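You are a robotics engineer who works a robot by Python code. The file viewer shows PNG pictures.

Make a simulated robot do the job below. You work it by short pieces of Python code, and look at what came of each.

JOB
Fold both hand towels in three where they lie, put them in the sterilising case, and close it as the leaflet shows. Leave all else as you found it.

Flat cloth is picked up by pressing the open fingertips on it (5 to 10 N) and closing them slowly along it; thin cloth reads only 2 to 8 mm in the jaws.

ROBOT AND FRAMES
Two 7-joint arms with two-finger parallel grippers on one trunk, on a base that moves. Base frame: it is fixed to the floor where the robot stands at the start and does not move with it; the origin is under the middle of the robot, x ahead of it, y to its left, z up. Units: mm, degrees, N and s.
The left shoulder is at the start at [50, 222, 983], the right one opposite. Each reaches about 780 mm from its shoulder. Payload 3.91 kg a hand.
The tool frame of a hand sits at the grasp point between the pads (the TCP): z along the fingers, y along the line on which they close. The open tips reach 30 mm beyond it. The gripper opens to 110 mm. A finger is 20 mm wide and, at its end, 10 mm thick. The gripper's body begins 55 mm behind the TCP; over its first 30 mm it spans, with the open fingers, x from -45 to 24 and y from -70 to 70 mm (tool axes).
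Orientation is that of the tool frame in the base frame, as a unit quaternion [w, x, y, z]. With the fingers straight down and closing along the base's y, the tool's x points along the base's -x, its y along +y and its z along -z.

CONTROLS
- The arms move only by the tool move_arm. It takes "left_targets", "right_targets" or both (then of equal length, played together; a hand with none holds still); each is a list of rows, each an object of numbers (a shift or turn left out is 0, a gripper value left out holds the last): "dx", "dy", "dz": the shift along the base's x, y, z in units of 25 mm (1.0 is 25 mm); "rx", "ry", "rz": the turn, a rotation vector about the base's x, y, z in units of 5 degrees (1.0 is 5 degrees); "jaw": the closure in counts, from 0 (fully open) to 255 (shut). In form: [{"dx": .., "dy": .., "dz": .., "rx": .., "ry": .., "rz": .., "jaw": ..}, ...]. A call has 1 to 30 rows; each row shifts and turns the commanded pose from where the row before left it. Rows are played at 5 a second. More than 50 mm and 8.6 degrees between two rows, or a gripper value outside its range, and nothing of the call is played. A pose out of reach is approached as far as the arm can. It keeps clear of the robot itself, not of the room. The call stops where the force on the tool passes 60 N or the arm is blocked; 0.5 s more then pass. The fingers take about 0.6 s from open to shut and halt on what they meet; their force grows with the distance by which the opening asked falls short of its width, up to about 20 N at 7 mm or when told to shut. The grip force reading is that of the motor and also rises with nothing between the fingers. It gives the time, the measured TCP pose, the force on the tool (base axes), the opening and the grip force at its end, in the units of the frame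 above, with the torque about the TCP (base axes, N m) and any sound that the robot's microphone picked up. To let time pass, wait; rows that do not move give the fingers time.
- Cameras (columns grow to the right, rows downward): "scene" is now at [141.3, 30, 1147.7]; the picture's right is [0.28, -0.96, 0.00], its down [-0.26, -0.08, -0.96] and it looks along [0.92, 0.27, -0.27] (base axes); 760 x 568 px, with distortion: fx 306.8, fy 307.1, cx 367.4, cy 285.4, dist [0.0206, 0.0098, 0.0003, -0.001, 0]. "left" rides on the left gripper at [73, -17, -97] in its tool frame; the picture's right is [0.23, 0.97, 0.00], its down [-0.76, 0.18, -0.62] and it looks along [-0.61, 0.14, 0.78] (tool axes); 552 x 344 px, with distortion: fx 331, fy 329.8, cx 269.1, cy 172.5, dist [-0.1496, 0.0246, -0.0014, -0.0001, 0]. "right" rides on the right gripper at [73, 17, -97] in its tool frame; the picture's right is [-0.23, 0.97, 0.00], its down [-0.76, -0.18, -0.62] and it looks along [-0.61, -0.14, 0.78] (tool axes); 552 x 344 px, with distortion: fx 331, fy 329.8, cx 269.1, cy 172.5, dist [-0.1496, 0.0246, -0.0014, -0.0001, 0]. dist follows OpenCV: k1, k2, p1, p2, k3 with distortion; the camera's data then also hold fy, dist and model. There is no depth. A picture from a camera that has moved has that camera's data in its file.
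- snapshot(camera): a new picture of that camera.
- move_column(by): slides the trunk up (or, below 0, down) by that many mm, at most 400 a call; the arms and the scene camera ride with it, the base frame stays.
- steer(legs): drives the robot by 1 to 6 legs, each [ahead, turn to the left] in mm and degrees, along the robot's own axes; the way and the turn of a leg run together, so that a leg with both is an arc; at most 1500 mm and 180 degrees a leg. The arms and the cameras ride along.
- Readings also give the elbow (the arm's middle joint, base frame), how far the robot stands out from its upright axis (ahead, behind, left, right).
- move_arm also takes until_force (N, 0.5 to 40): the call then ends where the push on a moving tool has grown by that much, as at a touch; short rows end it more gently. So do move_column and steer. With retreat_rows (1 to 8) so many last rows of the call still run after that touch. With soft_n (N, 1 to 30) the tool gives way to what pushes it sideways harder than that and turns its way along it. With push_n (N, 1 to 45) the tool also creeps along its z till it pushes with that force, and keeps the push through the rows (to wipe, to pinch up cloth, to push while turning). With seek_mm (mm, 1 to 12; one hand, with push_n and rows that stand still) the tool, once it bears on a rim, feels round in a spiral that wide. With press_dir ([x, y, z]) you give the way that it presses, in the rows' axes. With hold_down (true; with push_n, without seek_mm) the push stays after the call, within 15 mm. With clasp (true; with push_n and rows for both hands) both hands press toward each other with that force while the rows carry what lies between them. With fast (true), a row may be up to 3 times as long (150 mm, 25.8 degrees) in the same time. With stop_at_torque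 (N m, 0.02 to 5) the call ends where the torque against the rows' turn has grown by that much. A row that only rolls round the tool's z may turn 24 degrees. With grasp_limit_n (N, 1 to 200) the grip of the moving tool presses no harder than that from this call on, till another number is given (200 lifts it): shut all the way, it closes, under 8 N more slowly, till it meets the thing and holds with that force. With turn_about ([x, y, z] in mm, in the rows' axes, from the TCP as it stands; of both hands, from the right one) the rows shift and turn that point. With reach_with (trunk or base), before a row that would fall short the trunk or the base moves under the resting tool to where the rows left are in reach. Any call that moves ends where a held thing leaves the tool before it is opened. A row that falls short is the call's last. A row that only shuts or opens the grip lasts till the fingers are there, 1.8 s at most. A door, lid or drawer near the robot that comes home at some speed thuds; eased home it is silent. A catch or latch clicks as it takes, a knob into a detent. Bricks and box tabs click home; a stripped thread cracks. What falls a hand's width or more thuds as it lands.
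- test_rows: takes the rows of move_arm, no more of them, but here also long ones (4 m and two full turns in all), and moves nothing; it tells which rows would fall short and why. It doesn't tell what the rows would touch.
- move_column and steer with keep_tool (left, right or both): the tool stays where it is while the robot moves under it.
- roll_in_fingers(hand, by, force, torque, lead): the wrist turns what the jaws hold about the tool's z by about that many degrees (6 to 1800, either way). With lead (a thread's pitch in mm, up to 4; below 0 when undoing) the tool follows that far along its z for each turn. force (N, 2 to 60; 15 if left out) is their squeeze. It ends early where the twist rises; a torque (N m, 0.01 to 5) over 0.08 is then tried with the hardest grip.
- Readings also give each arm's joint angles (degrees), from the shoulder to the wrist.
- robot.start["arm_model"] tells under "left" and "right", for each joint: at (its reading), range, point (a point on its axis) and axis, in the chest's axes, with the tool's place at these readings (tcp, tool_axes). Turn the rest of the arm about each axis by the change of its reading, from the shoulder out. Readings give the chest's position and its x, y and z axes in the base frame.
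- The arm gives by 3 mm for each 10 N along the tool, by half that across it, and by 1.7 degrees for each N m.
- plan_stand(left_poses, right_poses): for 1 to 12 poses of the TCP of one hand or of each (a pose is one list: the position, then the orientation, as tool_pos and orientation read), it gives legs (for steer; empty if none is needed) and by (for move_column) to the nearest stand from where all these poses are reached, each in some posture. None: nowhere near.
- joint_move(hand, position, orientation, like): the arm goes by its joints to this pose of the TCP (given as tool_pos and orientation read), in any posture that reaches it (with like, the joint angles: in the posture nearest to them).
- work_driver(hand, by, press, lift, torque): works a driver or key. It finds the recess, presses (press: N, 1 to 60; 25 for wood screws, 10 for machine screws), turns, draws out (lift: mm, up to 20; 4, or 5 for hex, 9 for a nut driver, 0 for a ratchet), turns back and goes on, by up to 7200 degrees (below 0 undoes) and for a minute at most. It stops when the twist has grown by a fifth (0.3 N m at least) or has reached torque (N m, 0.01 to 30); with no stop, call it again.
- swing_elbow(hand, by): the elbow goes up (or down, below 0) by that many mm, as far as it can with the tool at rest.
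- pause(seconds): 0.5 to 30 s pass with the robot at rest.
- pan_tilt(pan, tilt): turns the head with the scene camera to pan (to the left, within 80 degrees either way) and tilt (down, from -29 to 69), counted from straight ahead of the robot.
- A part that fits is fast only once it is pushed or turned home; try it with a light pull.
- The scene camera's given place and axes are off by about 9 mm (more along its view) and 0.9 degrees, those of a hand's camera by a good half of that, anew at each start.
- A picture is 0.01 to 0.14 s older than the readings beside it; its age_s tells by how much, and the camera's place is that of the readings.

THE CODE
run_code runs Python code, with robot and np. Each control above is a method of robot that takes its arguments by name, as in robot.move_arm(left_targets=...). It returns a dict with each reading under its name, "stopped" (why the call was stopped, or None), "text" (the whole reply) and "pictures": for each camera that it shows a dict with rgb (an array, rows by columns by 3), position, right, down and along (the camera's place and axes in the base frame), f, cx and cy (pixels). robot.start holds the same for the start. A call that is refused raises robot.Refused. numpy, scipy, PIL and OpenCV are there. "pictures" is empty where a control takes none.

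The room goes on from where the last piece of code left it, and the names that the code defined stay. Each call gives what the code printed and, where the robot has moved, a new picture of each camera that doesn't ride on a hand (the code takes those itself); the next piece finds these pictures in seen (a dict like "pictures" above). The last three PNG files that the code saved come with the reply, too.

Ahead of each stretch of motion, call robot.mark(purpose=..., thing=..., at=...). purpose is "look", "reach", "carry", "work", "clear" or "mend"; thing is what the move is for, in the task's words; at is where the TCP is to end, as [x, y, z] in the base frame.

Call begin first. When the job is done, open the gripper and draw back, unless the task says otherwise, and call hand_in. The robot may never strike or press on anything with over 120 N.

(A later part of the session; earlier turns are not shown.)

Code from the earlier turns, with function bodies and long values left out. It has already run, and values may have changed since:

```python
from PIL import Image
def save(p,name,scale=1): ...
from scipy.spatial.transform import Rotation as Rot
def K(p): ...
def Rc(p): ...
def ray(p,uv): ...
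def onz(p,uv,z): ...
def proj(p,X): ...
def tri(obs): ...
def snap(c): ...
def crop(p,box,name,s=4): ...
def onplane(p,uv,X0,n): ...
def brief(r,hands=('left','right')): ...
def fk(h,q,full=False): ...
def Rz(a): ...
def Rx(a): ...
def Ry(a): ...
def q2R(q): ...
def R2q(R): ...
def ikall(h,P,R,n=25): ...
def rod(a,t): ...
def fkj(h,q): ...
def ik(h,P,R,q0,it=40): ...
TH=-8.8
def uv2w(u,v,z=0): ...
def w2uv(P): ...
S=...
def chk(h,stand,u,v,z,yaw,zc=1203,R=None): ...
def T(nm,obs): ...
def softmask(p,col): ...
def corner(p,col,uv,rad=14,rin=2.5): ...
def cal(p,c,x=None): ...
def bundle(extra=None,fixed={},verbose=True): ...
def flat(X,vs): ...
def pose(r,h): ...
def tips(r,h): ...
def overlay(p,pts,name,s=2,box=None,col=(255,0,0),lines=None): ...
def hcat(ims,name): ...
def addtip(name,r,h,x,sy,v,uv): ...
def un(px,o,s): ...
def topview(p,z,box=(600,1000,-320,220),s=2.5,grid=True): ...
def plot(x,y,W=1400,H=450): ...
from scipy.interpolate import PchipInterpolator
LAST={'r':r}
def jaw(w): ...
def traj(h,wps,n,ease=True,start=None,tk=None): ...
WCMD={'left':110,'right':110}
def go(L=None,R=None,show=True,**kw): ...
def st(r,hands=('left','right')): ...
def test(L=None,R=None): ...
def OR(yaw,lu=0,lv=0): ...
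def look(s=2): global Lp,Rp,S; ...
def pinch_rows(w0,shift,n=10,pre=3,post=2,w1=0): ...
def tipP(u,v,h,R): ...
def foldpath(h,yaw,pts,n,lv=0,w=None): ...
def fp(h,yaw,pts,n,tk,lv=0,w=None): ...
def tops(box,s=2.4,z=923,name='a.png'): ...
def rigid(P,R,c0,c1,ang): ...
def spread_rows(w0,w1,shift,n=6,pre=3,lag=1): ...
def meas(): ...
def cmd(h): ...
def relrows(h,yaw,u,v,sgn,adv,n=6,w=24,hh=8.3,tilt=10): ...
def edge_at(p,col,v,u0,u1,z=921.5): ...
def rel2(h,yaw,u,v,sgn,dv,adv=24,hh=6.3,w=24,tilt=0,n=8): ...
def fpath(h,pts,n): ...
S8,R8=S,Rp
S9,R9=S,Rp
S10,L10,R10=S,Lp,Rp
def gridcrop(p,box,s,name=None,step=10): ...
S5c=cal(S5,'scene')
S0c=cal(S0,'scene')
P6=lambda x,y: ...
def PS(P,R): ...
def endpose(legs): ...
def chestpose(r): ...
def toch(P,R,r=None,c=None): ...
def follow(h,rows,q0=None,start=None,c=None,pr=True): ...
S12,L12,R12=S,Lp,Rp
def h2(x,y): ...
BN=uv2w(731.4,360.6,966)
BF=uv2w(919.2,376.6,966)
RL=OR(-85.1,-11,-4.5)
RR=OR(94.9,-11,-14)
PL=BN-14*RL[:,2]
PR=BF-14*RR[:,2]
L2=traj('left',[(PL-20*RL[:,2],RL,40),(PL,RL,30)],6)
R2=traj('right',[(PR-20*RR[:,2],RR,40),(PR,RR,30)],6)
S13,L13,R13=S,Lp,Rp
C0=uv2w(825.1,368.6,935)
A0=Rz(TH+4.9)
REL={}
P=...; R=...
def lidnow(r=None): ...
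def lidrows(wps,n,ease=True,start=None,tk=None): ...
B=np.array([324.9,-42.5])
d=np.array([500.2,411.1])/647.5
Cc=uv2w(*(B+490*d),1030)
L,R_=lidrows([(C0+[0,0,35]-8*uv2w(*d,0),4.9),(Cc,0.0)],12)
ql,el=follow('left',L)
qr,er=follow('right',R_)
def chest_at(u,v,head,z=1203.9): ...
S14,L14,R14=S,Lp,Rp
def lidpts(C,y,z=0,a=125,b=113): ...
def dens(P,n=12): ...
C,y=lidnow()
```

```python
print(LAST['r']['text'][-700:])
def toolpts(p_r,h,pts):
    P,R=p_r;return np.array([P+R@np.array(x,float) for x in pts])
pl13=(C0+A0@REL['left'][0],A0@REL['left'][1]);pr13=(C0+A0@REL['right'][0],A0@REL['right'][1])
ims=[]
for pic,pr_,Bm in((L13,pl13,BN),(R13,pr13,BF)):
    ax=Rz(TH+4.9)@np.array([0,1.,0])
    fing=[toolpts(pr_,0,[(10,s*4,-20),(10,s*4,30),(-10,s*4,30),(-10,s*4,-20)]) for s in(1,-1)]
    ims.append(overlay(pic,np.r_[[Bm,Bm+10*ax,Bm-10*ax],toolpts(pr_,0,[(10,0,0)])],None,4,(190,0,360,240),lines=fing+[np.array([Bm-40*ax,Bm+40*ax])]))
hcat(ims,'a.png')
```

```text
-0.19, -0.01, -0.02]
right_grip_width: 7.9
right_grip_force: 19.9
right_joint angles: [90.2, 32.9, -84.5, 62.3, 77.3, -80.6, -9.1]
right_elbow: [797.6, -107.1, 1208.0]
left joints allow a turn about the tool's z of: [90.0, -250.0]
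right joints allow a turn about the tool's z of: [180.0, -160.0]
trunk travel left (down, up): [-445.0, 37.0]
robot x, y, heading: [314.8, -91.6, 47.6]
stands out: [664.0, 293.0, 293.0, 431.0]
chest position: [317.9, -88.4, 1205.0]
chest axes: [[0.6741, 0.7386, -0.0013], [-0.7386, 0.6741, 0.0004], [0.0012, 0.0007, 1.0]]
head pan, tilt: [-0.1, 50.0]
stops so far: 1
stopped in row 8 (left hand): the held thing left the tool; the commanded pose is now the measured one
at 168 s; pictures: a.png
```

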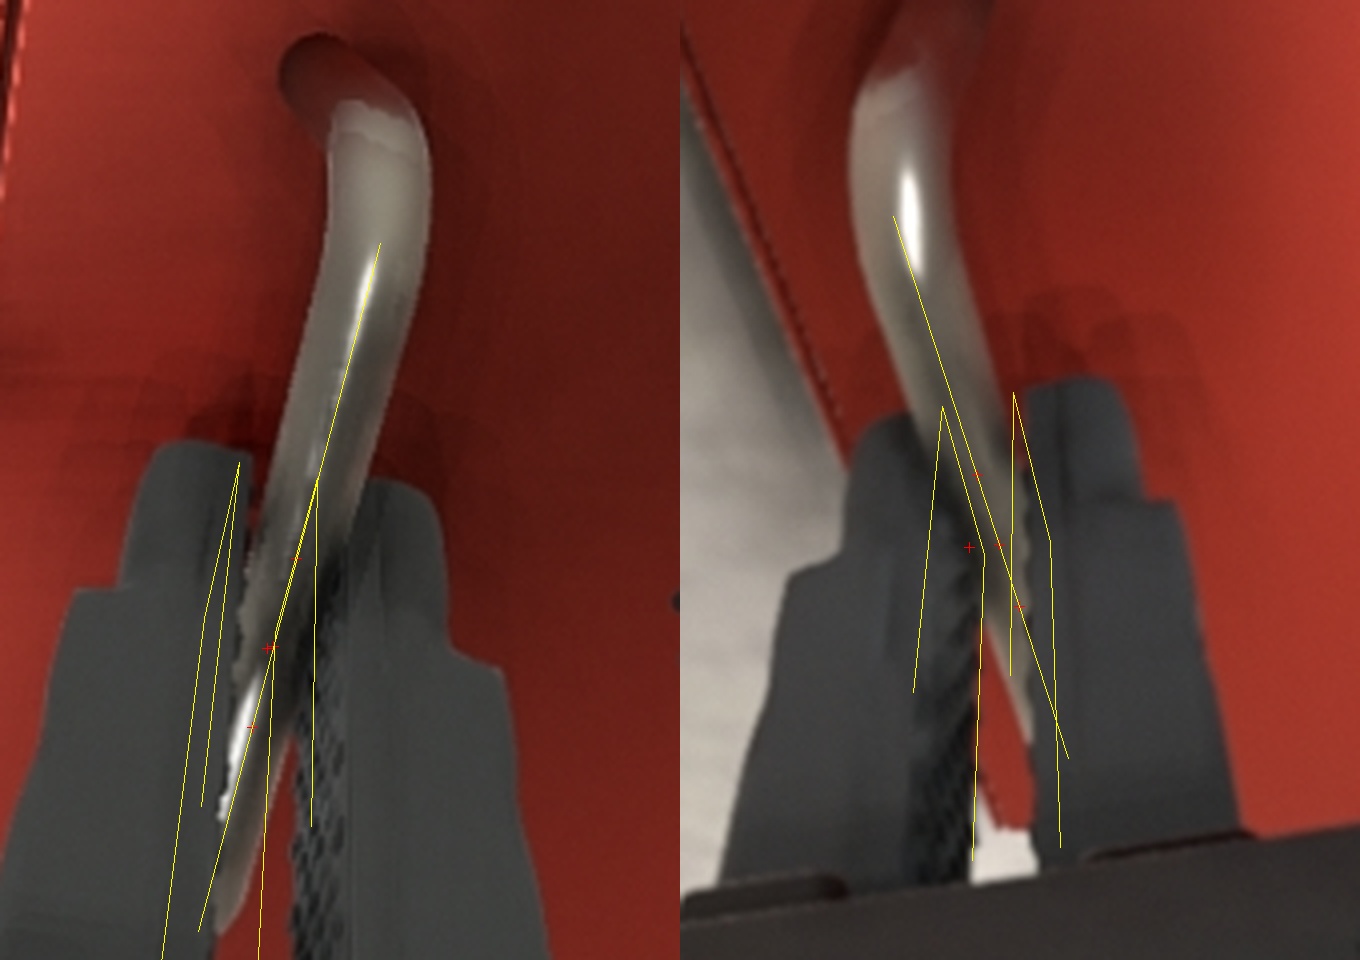

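```python
from scipy import ndimage as ndi
from scipy.optimize import least_squares
def holes(p,cen,rad):
    im=p['rgb'].astype(float);r=im[...,0]-0.5*(im[...,1]+im[...,2])
    bg=ndi.grey_closing(r,size=(15,15));bg=ndi.gaussian_filter(bg,2)
    d=np.clip((bg-r)/np.maximum(bg,20),0,1);lab,n=ndi.label(d>0.45);out=[]
    for i in range(1,n+1):
        m=lab==i;a=m.sum()
        if a<6 or a>130: continue
        m2=ndi.binary_dilation(m,iterations=1);w=d*m2;yy,xx=np.nonzero(m2)
        c=np.array([(w[yy,xx]*xx).sum(),(w[yy,xx]*yy).sum()])/w.sum()
        if np.linalg.norm(c-cen)<rad and im[m].mean()<80 and c[0]>5 and c[0]<546 and c[1]>4: out.append(c)
    return np.array(out)
allh=[]
for nm,p in(('L12',L12),('R12',R12),('L13',L13),('R13',R13)):
    cen=proj(p,[C0])[0];hp=holes(p,cen,95);X=(onz(p,hp,935)-C0)@A0;X=X[np.hypot(X[:,0],X[:,1])<34]
    allh.append(X);print(nm,len(X))
for X in allh[:3:2]:
    rr=np.hypot(X[:,0],X[:,1]);an=np.degrees(np.arctan2(X[:,1],X[:,0]))
    for lo,hi in((10,18),(18,26.5),(26.5,34)):
        m=(rr>lo)&(rr<hi);print(m.sum(),rr[m].mean().round(2),np.sort(an[m]).round(0),X[m].mean(0).round(1))
```

```text
L12 37
R12 29
L13 37
R13 33
6 13.54 [-179. -133.  -88.   42.   88.  135.] [-3.4  1.3  0. ]
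13 22.07 [-165. -137. -109.  -82.  -55.  -28.   -1.   26.   54.   81.  110.  138.  166.] [ 0.5 -0.3  0. ]
18 30.35 [-179. -159. -139. -119.  -99.  -79.  -59.  -40.  -20.   -1.   19.   39.   59.   79.   99.  119.  140.  160.] [ 0.5 -0.3  0. ]
7 14.14 [-146.  -96.   10.   55.   95.  132.  171.] [-2.6  3.6  0. ]
12 22.24 [-172. -145. -116.  -86.  -54.    6.   35.   61.   87.  112.  136.  161.] [-2.8  3.1  0. ]
18 30.29 [-165. -145. -124. -103.  -81.  -60.  -38.  -17.    5.   25.   45.   64.   83.  102.  120.  138.  157.  176.] [-1.2  2.2  0. ]
at 168 s; pictures: none, as the robot has not moved
```

```python
HM=np.array([[r*np.cos(2*np.pi*k/n),r*np.sin(2*np.pi*k/n),0] for r,n in((13.9,8),(22.1,13),(30.3,18)) for k in range(n)])
def fitlid(pics,C,A,extra=[],it=3,pr=True):
    x=np.r_[C,Rot.from_matrix(A).as_rotvec()]
    for k in range(it):
        obs=[]
        for p in pics:
            Am=Rot.from_rotvec(x[3:]).as_matrix();pm=proj(p,x[:3]+HM@Am.T);hp=holes(p,pm.mean(0),95)
            if k==0 and len(hp)>33: pm=pm+(hp[np.linalg.norm(hp-hp.mean(0),axis=1)<80].mean(0)-pm.mean(0))
            for c in hp:
                d=np.linalg.norm(pm-c,axis=1)
                if d.min()<5: obs.append((p,HM[d.argmin()],c))
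        obs2=obs+extra
        def f(x):
            Am=Rot.from_rotvec(x[3:]).as_matrix();return np.concatenate([(proj(p,[x[:3]+Am@np.array(m,float)])[0]-c) for p,m,c in obs2])
        s=least_squares(f,x,loss='soft_l1');x=s.x
    A=Rot.from_rotvec(x[3:]).as_matrix();Au=Rz(-TH)@A
    if pr: print('n',len(obs),'rms',np.sqrt(np.mean(s.fun**2)).round(2),'C',w2uv(x[:3]),'yaw',np.degrees(np.arctan2(Au[1,0],Au[0,0])).round(2),'pitch',np.degrees(np.arcsin(Au[2,0])).round(2),'roll',np.degrees(np.arcsin(Au[2,1])).round(2),'extra',s.fun[2*len(obs):].round(1))
    return x[:3],A
print('12');fitlid([L12],C0,A0);fitlid([R12],C0,A0);fitlid([L12,R12],C0,A0)
print('13')
Cg=C0+A0@np.array([-1.7,2.5,0])
fitlid([L13],Cg,A0);fitlid([R13],Cg,A0);fitlid([L13,R13],Cg,A0)
print('14')
pin=T('pin',[(L14,h2(821,256)),(R14,h2(922,118))])
Ag=Rz(TH+3.9)@Ry(-19);Cg=pin-15.7*Ag[:,2]
ex=[(L14,(0,0,15.7),np.array(h2(821,256))),(R14,(0,0,15.7),np.array(h2(922,118))),(L14,(-124,-113,0),np.array(h2(394,399)))]
C14,A14=fitlid([L14,R14],Cg,Ag,ex)
fitlid([L14],C14,A14);fitlid([R14],C14,A14)
for nm,m in(('near bar',(-94,0,31)),('far bar',(94,0,31)),('near bottom l',(-125,113,-14.5)),('near bottom r',(-125,-113,-14.5))): print(nm,w2uv(C14+A14@np.array(m)))
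P,R=pose(LAST['r'],'right');print('far bar in right tool',R.T@(C14+A14@np.array([94,0,31])-P))
def lidl(C,A,z=0,a=125,b=113): return dens(np.array([C+A@np.array([sx*a,sy*b,z]) for sx,sy in((1,1),(1,-1),(-1,-1),(-1,1),(1,1))]))
def barsl(C,A): return [np.array([C+A@np.array([s*94,y,z]) for y,z in((-44,0),(-44,31),(0,31),(44,31),(44,0))]) for s in(1,-1)]
overlay(L14,C14+HM@A14.T,'left.png',2,lines=[lidl(C14,A14)]+barsl(C14,A14));overlay(R14,C14+HM@A14.T,'right.png',2,lines=[lidl(C14,A14)]+barsl(C14,A14))
overlay(S14,None,'a.png',4,(360,120,600,310),lines=[lidl(C14,A14)]+barsl(C14,A14))
```

```text
12
n 37 rms 0.12 C [825.6 368.3 935. ] yaw 4.79 pitch -0.01 roll -0.17 extra []
n 29 rms 0.15 C [825.3 368.4 936. ] yaw 4.8 pitch 0.22 roll -0.13 extra []
n 66 rms 0.17 C [825.2 368.5 935.7] yaw 4.84 pitch -0.04 roll 0.02 extra []
13
n 37 rms 0.14 C [824.2 370.5 934.5] yaw 4.85 pitch -0.08 roll -0.2 extra []
Traceback (most recent call last):
  File "code86", line 23, in <module>
    fitlid([L13],Cg,A0);fitlid([R13],Cg,A0);fitlid([L13,R13],Cg,A0)
                        ~~~~~~^^^^^^^^^^^^^
  File "code86", line 16, in fitlid
    s=least_squares(f,x,loss='soft_l1');x=s.x
  File "code86", line 15, in f
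    Am=Rot.from_rotvec(x[3:]).as_matrix();return np.concatenate([(proj(p,[x[:3]+Am@np.array(m,float)])[0]-c) for p,m,c in obs2])
                                                 ~~~~~~~~~~~~~~^^^^^^^^^^^^^^^^^^^^^^^^^^^^^^^^^^^^^^^^^^^^^^^^^^^^^^^^^^^^^^^^^
ValueError: need at least one array to concatenate
at 168 s; pictures: none, as the robot has not moved
```

```python
def fitlid(pics,C,A,extra=[],it=3,pr=True,sh=14):
    x=np.r_[C,Rot.from_matrix(A).as_rotvec()]
    for k in range(it):
        obs=[]
        for p in pics:
            Am=Rot.from_rotvec(x[3:]).as_matrix();pm=proj(p,x[:3]+HM@Am.T);hp=holes(p,pm.mean(0),100)
            if k==0:
                best=min(((np.minimum(np.linalg.norm(hp[:,None]-(pm+[a,b])[None],axis=2).min(1),6).sum(),a,b) for a in range(-sh,sh+1) for b in range(-sh,sh+1)))
                pm=pm+best[1:]
            for c in hp:
                d=np.linalg.norm(pm-c,axis=1)
                if d.min()<4.5: obs.append((p,HM[d.argmin()],c))
        obs2=obs+extra
        def f(x):
            Am=Rot.from_rotvec(x[3:]).as_matrix();return np.concatenate([(proj(p,[x[:3]+Am@np.array(m,float)])[0]-c) for p,m,c in obs2])
        s=least_squares(f,x,loss='soft_l1');x=s.x
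    A=Rot.from_rotvec(x[3:]).as_matrix();Au=Rz(-TH)@A
    if pr: print('n',len(obs),'rms',np.sqrt(np.mean(s.fun**2)).round(2),'C',w2uv(x[:3]),'yaw',np.degrees(np.arctan2(Au[1,0],Au[0,0])).round(2),'pitch',np.degrees(np.arcsin(Au[2,0])).round(2),'roll',np.degrees(np.arcsin(Au[2,1])).round(2),'extra',s.fun[2*len(obs):].round(1))
    return x[:3],A
print('13');fitlid([L13],C0,A0);fitlid([R13],C0,A0)
print('14')
pin=T('pin',[(L14,h2(821,256)),(R14,h2(922,118))])
Ag=Rz(TH+3.9)@Ry(-19);Cg=pin-15.7*Ag[:,2]
Ca,Aa=fitlid([L14],Cg,Ag);Cb,Ab=fitlid([R14],Cg,Ag)
C14,A14=fitlid([L14,R14],Ca,Aa)
for nm,m in(('near bar',(-94,0,31)),('far bar',(94,0,31)),('near bottom l',(-125,113,-14.5)),('near bottom r',(-125,-113,-14.5))): print(nm,w2uv(Ca+Aa@np.array(m)),w2uv(Cb+Ab@np.array(m)))
P,R=pose(LAST['r'],'right');print('far bar in right tool',R.T@(Cb+Ab@np.array([94,0,31])-P))
def lidl(C,A,z=0,a=125,b=113): return dens(np.array([C+A@np.array([sx*a,sy*b,z]) for sx,sy in((1,1),(1,-1),(-1,-1),(-1,1),(1,1))]))
def barsl(C,A): return [np.array([C+A@np.array([s*94,y,z]) for y,z in((-44,0),(-44,31),(0,31),(44,31),(44,0))]) for s in(1,-1)]
overlay(L14,Ca+HM@Aa.T,'left.png',2,lines=[lidl(Ca,Aa)]+barsl(Ca,Aa));overlay(R14,Cb+HM@Ab.T,'right.png',2,lines=[lidl(Cb,Ab)]+barsl(Cb,Ab))
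overlay(S14,None,'a.png',4,(360,120,600,310),lines=[lidl(C14,A14)]+barsl(C14,A14))
```

```text
13
n 37 rms 0.14 C [824.2 370.5 934.5] yaw 4.85 pitch -0.08 roll -0.2 extra []
n 33 rms 0.17 C [826.1 368.9 934.1] yaw 4.74 pitch 0.27 roll -0.01 extra []
14
pin [845.8 216.1 988.3] uv [802.8 342.9 988.3] [array([-0.1,  0. ]), array([-0.1,  0.1])]
n 38 rms 0.12 C [805.5 344.1 975.4] yaw 4.07 pitch 18.43 roll -0.03 extra []
n 30 rms 0.17 C [807.7 343.  974.1] yaw 3.8 pitch 18.78 roll -0.03 extra []
n 68 rms 0.32 C [807.5 343.4 973.3] yaw 3.96 pitch 18.65 roll -0.28 extra []
near bar [706.8 337.  975. ] [709.  336.4 973.2]
far bar [ 884.7  349.7 1034.5] [ 886.6  348.2 1033.7]
near bottom l [683.8 448.7 922. ] [686.8 448.2 920.1]
near bottom r [699.8 223.2 922.1] [701.8 222.7 920.2]
far bar in right tool [ 0.7  0.5 16.8]
at 168 s; pictures: left.png, right.png, a.png
```

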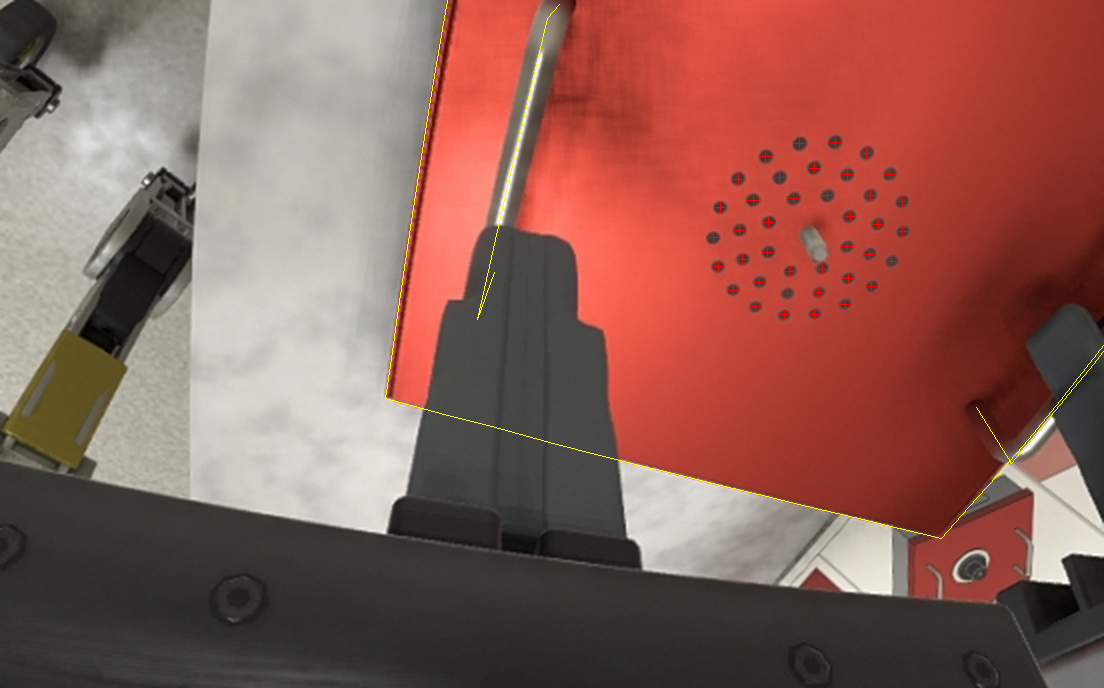

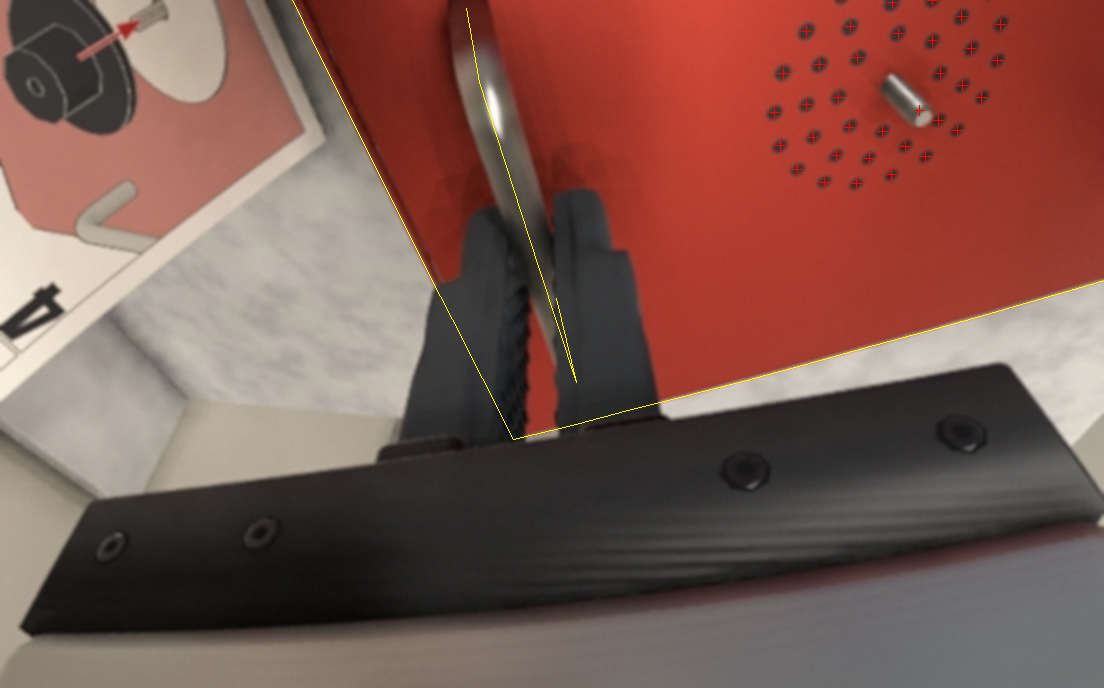

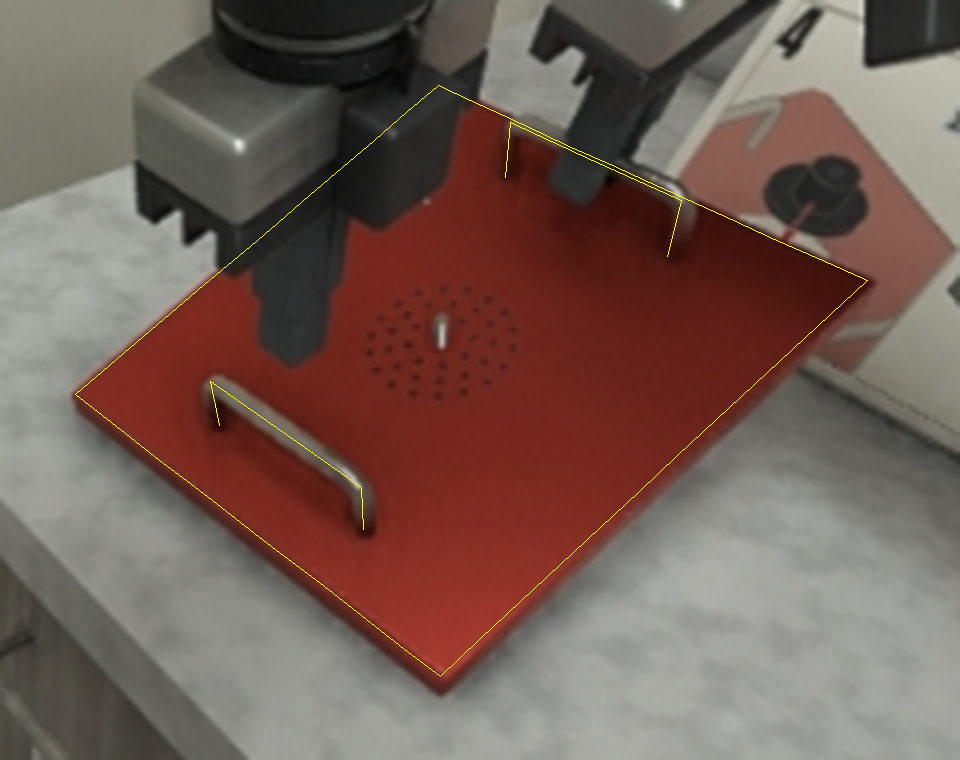

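```python
BN2=uv2w(707.5,336.8,974.6);RL=OR(-86.05,-11,-4.5);PL=BN2-6*RL[:,2]
robot.mark(purpose='mend',thing='lid of the sterilising case',at=[float(x) for x in PL])
WCMD['left']=0
L2=traj('left',[(PL-55*RL[:,2],RL,38),(PL-25*RL[:,2],RL,38),(PL,RL,28)],9,tk=[0.3,0.65,1])
go(L2)
go([dict(jaw=jaw(14)),dict(jaw=255),dict(),dict()])
st(LAST['r'],['right'])
look();S15,L15,R15=S,Lp,Rp
Ca,Aa=fitlid([L15],C14,A14);Cb,Ab=fitlid([R15],C14,A14)
def barsin():
    P,R=pose(LAST['r'],'left');print('near bar in left tool',(R.T@(Ca+Aa@np.array([-94,0,31])-P)).round(1))
    P,R=pose(LAST['r'],'right');print('far bar in right tool',(R.T@(Cb+Ab@np.array([94,0,31])-P)).round(1))
barsin()
```

```text
t 170.5 stopped: None chest [316.8, -90.3, 1204.8]
  left uv [704.4 335.4 982.3] zax [0.189, 0.078, -0.979] yaw_y 3.9 Fuv [-0.4 -0.2 -0.1] T [0.02, -0.02, -0.01] w 28.6 g 0.0 q [85, -8, -89, 54, 79, -78, -79]
  > left joints allow a turn about the tool's z of: [90.0, -250.0]
  > stops so far: 1
t 171.4 stopped: None chest [316.8, -90.4, 1204.8]
  left uv [704.2 335.5 982.1] zax [0.186, 0.078, -0.979] yaw_y 3.9 Fuv [-2.8  0.8 -0.1] T [0.01, 0.0, -0.02] w 8.1 g 19.6 q [85, -8, -89, 54, 79, -78, -79]
  > left_mean force: [-1.69, 0.04, 0.17]
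  > right_mean force: [1.42, -0.18, -1.04]
  > left joints allow a turn about the tool's z of: [90.0, -250.0]
  > stops so far: 1
t 171.4 stopped: None chest [316.8, -90.4, 1204.8]
  right uv [ 882.1  344.1 1050. ] zax [0.198, 0.237, -0.951] yaw_y -176.2 Fuv [ 3.2  1.4 -0.8] T [-0.01, -0.02, -0.03] w 7.9 g 19.4 q [90, 33, -84, 62, 77, -80, -9]
  > left_mean force: [-1.69, 0.04, 0.17]
  > right_mean force: [1.42, -0.18, -1.04]
  > left joints allow a turn about the tool's z of: [90.0, -250.0]
  > stops so far: 1
n 38 rms 0.15 C [806.9 342.3 975.8] yaw 4.01 pitch 18.87 roll -0.26 extra []
n 30 rms 0.16 C [807.6 341.4 974.8] yaw 3.75 pitch 18.89 roll -0.07 extra []
near bar in left tool [-0.7  2.5  8. ]
far bar in right tool [ 1.5 -0.8 16.1]
at 171 s; pictures: scene, left.png, right.png
```

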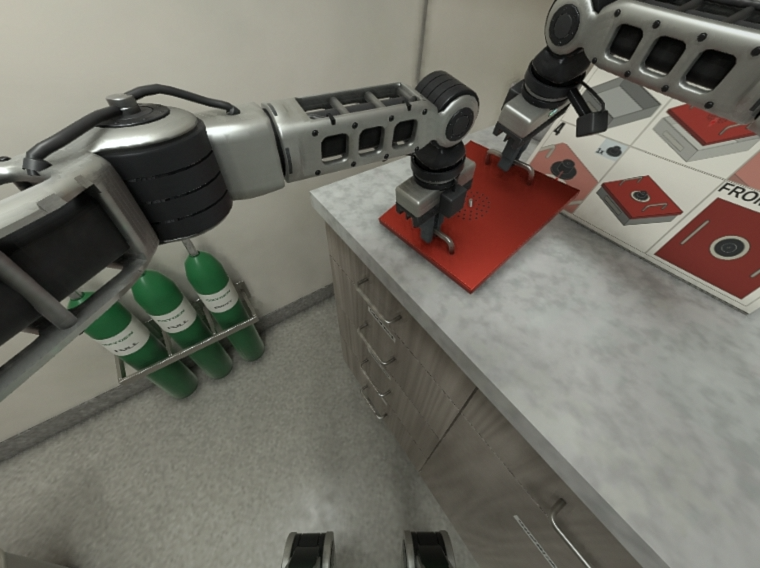

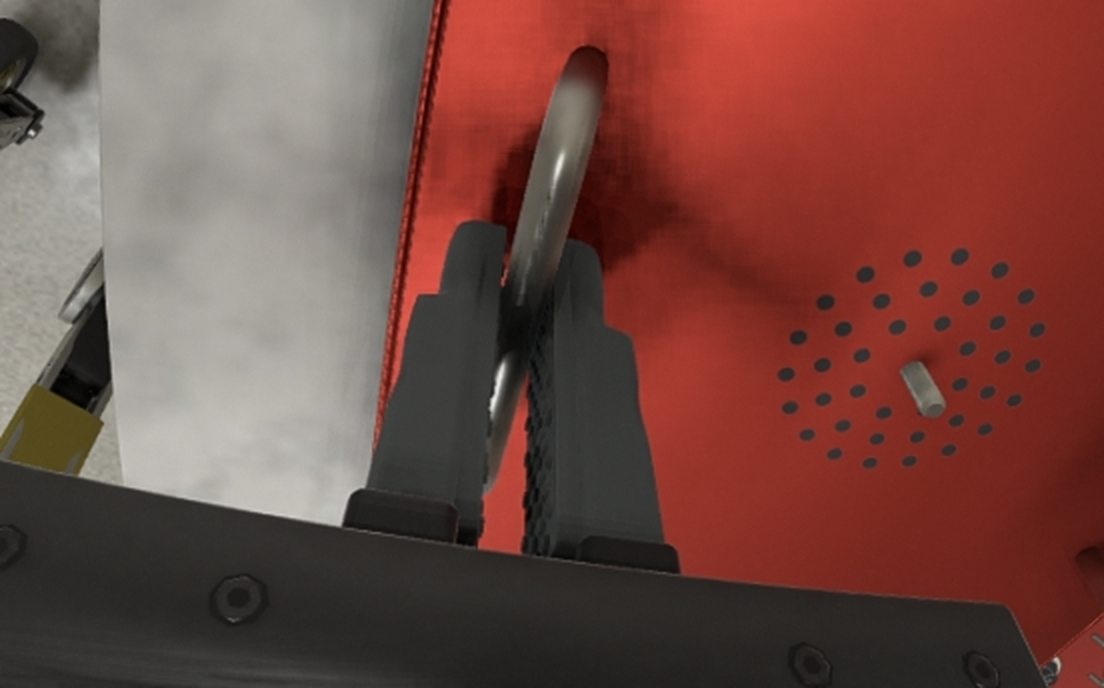

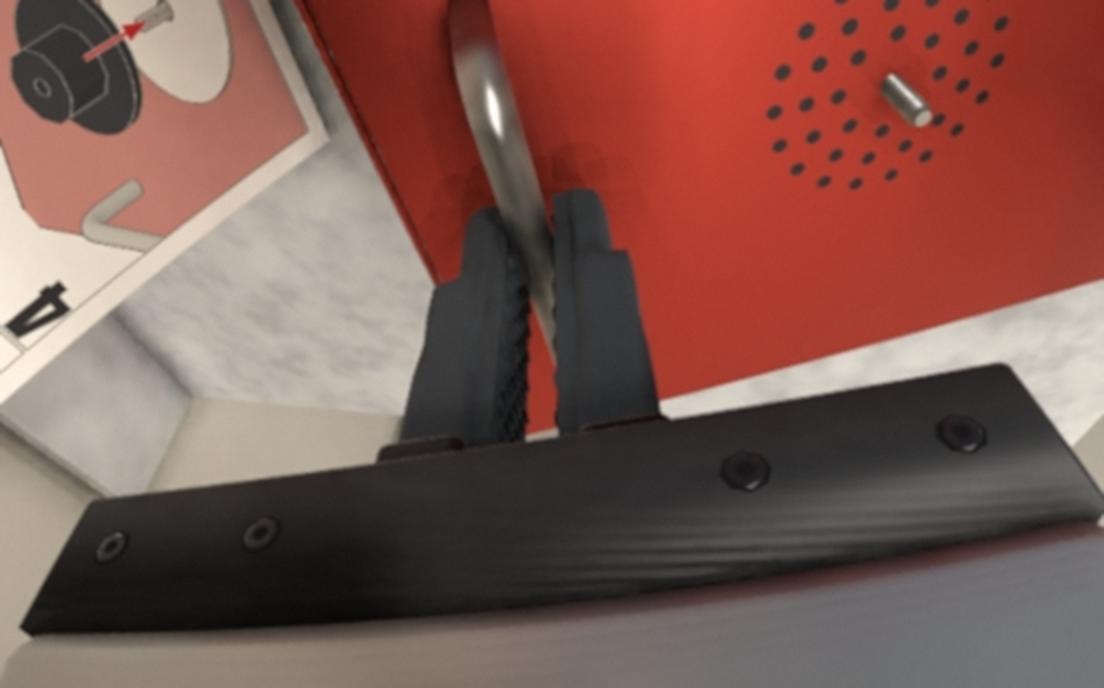

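```python
pl,Rl=pose(LAST['r'],'left');pr,Rr=pose(LAST['r'],'right')
bl=pl+8*Rl[:,2];br=pr+16.2*Rr[:,2];d=bl-br;rad=np.linalg.norm(d);hd=np.r_[d[:2]/np.linalg.norm(d[:2]),0];a0=np.arcsin(d[2]/rad)
print(rad,np.degrees(a0))
n=10;s=np.arange(n+1)/n;s=0.35*s+0.65*(3*s**2-2*s**3);an=a0*(1-s)+np.radians(0.3)*s
Pp=br+(rad+0.5*np.minimum(1,3*s))[:,None]*(np.cos(an)[:,None]*hd+np.sin(an)[:,None]*np.array([0,0,1.]))
Lr=[dict(zip(('dx','dy','dz'),map(float,np.round((Pp[i+1]-Pp[i])/25,5)))) for i in range(n)]
robot.mark(purpose='mend',thing='lid of the sterilising case',at=[float(x) for x in Pp[-1]-8*Rl[:,2]])
go(Lr);st(LAST['r'],['right'])
look();S16,L16,R16=S,Lp,Rp
Ag=Rz(TH+3.9);Cg=(Pp[-1]+br)/2-[0,0,31]
Ca,Aa=fitlid([L16],Cg,Ag);Cb,Ab=fitlid([R16],Cg,Ag);barsin()
```

```text
189.90905335364454 -18.520800074937213
t 173.8 stopped: None chest [316.4, -89.0, 1203.0]
  left uv [ 694.8  334.4 1042.6] zax [0.188, 0.077, -0.979] yaw_y 4.2 Fuv [-2.6  1.9 -2.9] T [-0.01, 0.06, 0.08] w 8.1 g 20.0 q [91, -6, -86, 59, 83, -84, -77]
  > left joints allow a turn about the tool's z of: [90.0, -250.0]
  > stops so far: 1
t 173.8 stopped: None chest [316.4, -89.0, 1203.0]
  right uv [ 881.7  344.  1050. ] zax [0.191, 0.239, -0.952] yaw_y -176.0 Fuv [ 2.1 -0.8 -1. ] T [0.02, 0.03, 0.16] w 7.9 g 19.9 q [90, 33, -84, 62, 77, -81, -9]
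  > left joints allow a turn about the tool's z of: [90.0, -250.0]
  > stops so far: 1
n 37 rms 0.13 C [ 791.7  339.2 1002.7] yaw 4.09 pitch -0.06 roll -1.16 extra []
n 35 rms 0.17 C [ 791.7  340.3 1003.6] yaw 3.97 pitch 0.17 roll -0.97 extra []
near bar in left tool [-2.1  1.2  9.1]
far bar in right tool [ 0.6 -0.5 15.9]
at 174 s; pictures: scene, left.png, right.png
```

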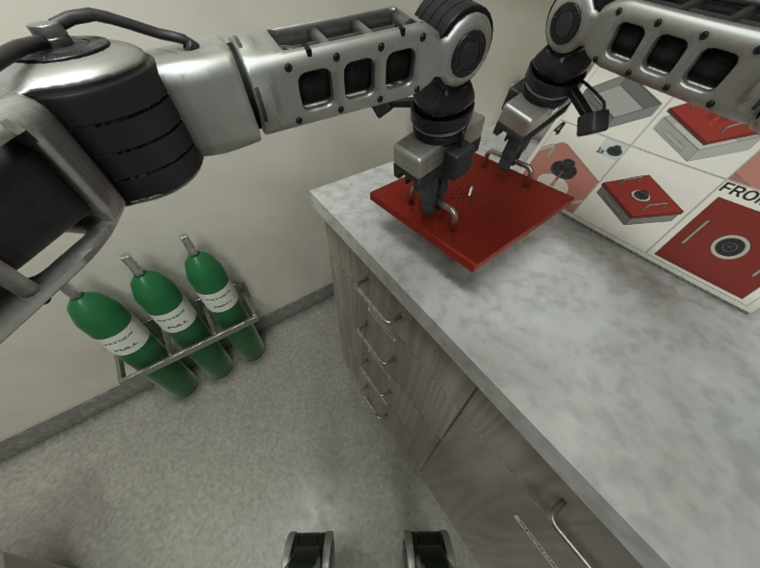

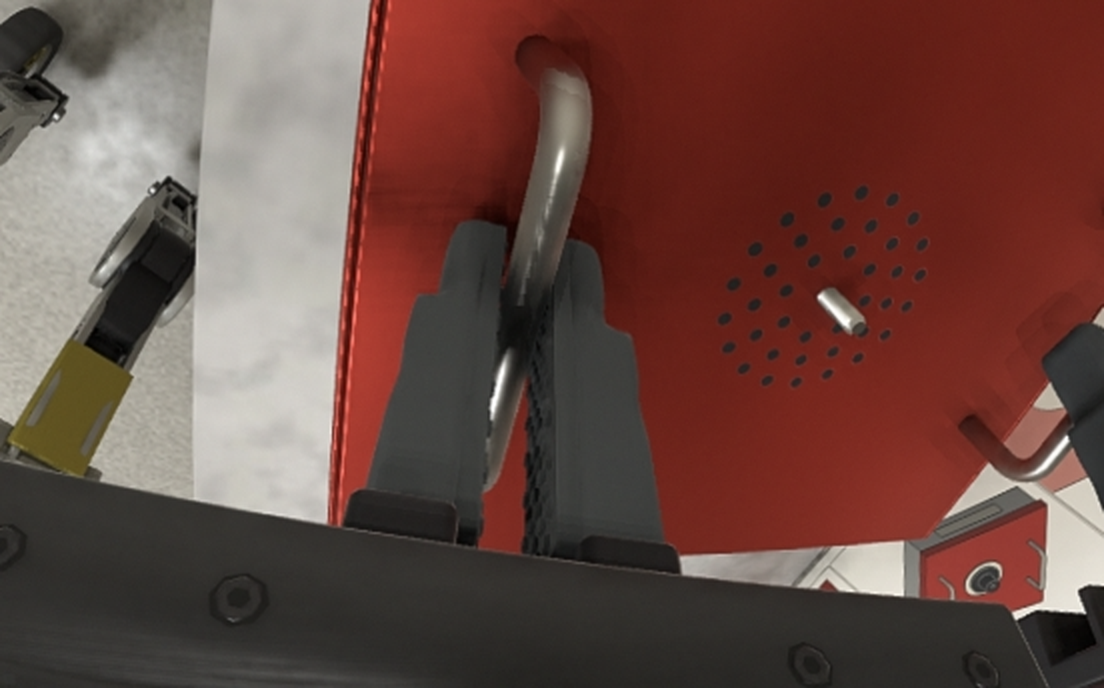

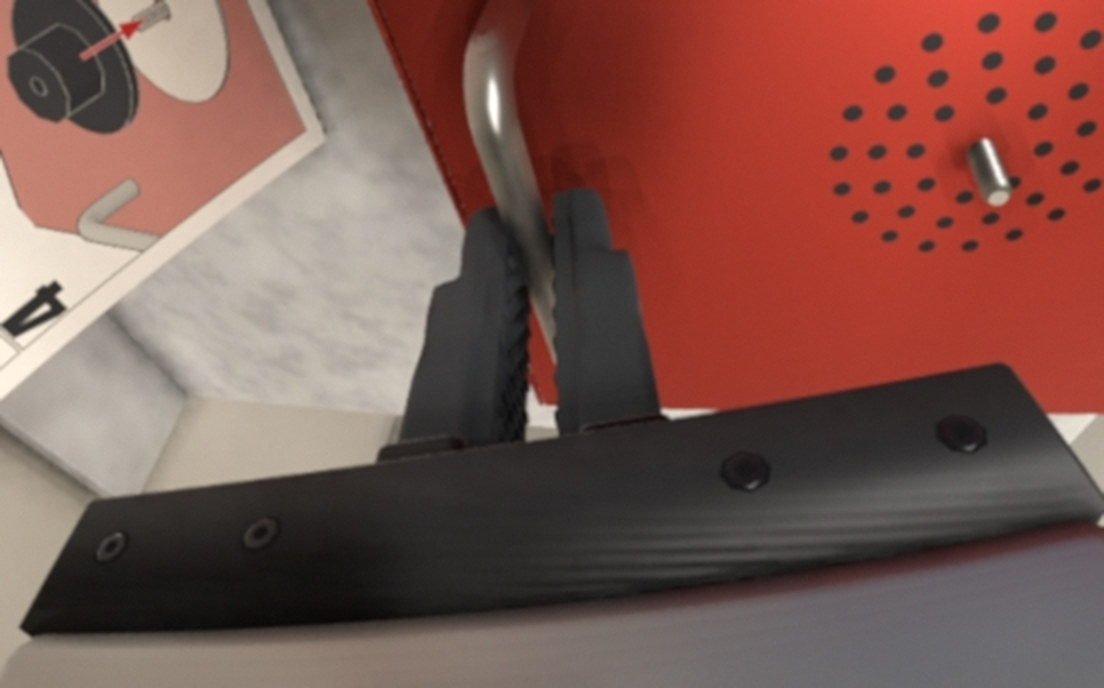

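```python
def setrel(C,y):
    A=Rz(TH+y)
    for h in('left','right'):
        P,R=pose(LAST['r'],h);REL[h]=(A.T@(P-C),A.T@R)
setrel((Ca+Cb)/2,4.03)
print(w2uv(lidnow()[0]),lidnow()[1])
robot.mark(purpose='carry',thing='lid of the sterilising case',at=[float(x) for x in uv2w(749,-327,1023)])
L,R_=lidrows([(Cc,0.0)],11)
test(L,R_)
go(L,R_)
look();S17,L17,R17=S,Lp,Rp
C,y=lidnow();print(w2uv(C),y)
Ca,Aa=fitlid([L17],C,Rz(TH+y));Cb,Ab=fitlid([R17],C,Rz(TH+y));barsin()
print(LAST['r']['stands out'])
```

```text
[ 791.7  339.8 1003.1] 4.03
every row is in reach
t 176.5 stopped: None chest [317.3, -88.6, 1205.1]
  left uv [ 607.2  271.2 1069.6] zax [0.194, 0.065, -0.979] yaw_y 0.0 Fuv [ 3.1  0.7 -0.4] T [0.1, -0.03, 0.08] w 8.1 g 20.2 q [93, 9, -84, 95, 85, -88, -60]
  right uv [ 794.2  266.9 1077.4] zax [0.213, 0.218, -0.952] yaw_y -180.0 Fuv [-2.5 -1.8 -1.4] T [-0.13, 0.02, 0.11] w 7.9 g 19.8 q [93, 46, -84, 99, 78, -89, 17]
  > left joints allow a turn about the tool's z of: [110.0, -240.0]
  > right joints allow a turn about the tool's z of: [160.0, -190.0]
  > stops so far: 1
[ 704.2  269.3 1030.3] -0.24348789387781622
n 37 rms 0.14 C [ 705.   269.4 1029.8] yaw -0.2 pitch -0.1 roll -1.04 extra []
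n 35 rms 0.17 C [ 706.1  269.6 1029.5] yaw -0.26 pitch 0.19 roll -0.86 extra []
near bar in left tool [-1.5  2.2  9.2]
far bar in right tool [ 1.2 -2.  17.7]
[548.0, 293.0, 298.0, 489.0]
at 176 s; pictures: scene, left.png, right.png
```

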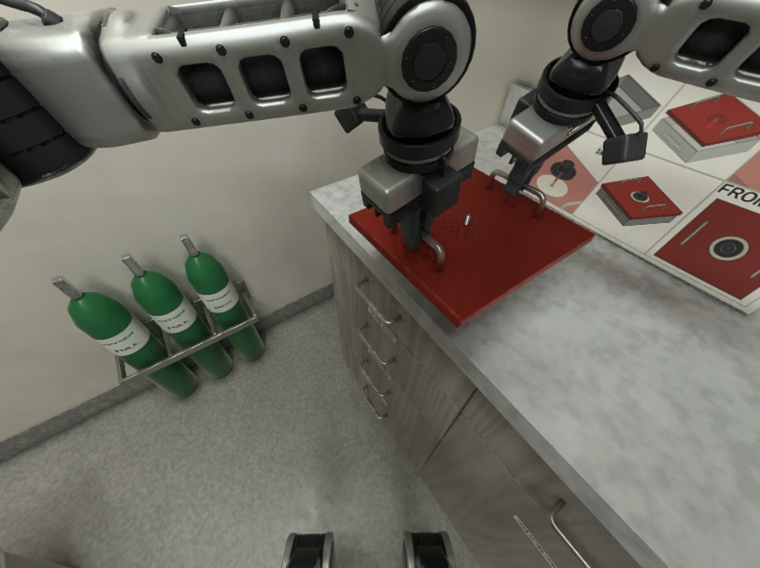

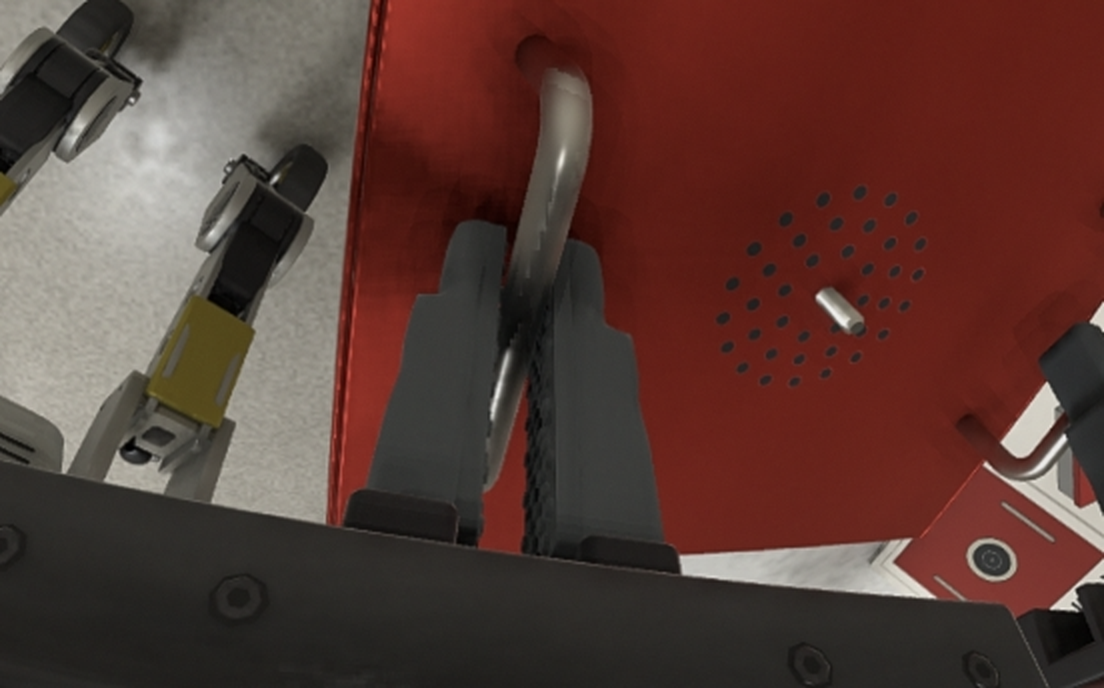

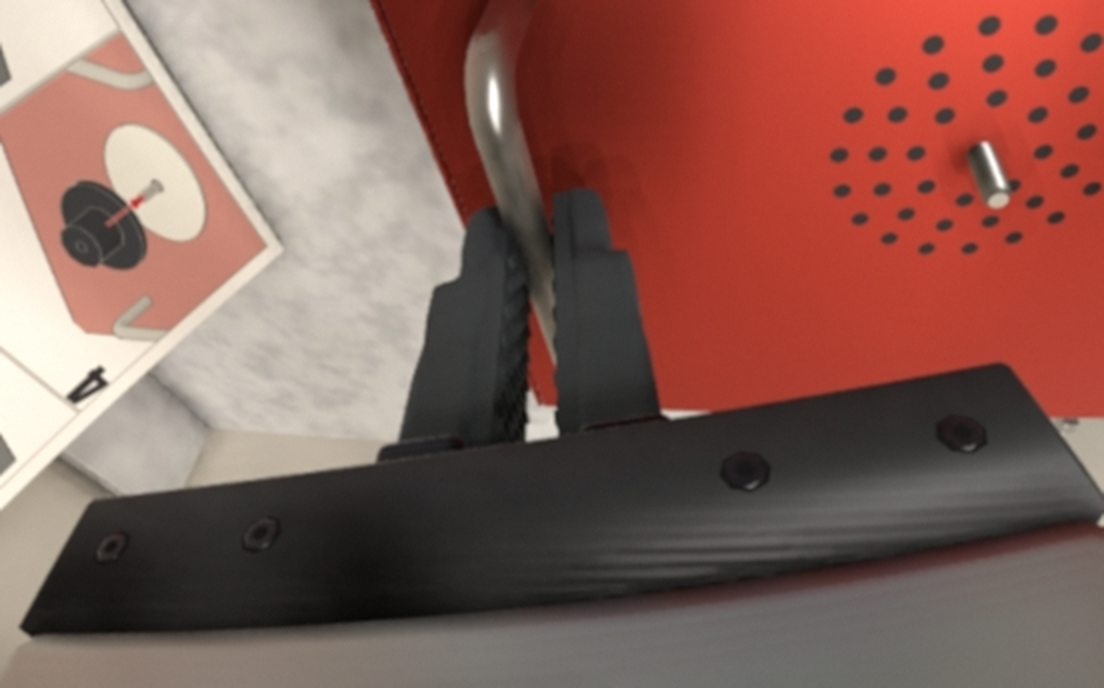

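```python
for nm in('S0c','S4c','S5c','S8','S9','S10'):
    p=globals()[nm];print(nm,w2uv(p['position']),w2uv(p['along']*100))
hcat([Image.fromarray(S0c['rgb']),Image.fromarray(S10['rgb'])],'a.png')
hcat([Image.fromarray(S5c['rgb']),Image.fromarray(S8['rgb'])],'b.png')
hcat([topview(p,980,(600,900,-600,-260),1.6) for p in (R8,R9,S10)],'c.png')
```

```text
S0c [ 131.    49.9 1141.5] [ 87.3  40.6 -27.1]
S4c [ 116.7   18.4 1305.4] [ 63.6   9.3 -76.6]
S5c [ 444.2  -49.4 1305.3] [ 64.   -5.6 -76.6]
S8 [ 444.4  -32.9 1310.6] [ 64.2   3.2 -76.6]
S9 [ 444.4  -33.  1306.8] [ 64.2   3.3 -76.6]
S10 [ 444.3  -33.  1306.9] [ 64.2   3.3 -76.6]
at 176 s; pictures: a.png, b.png, c.png
```

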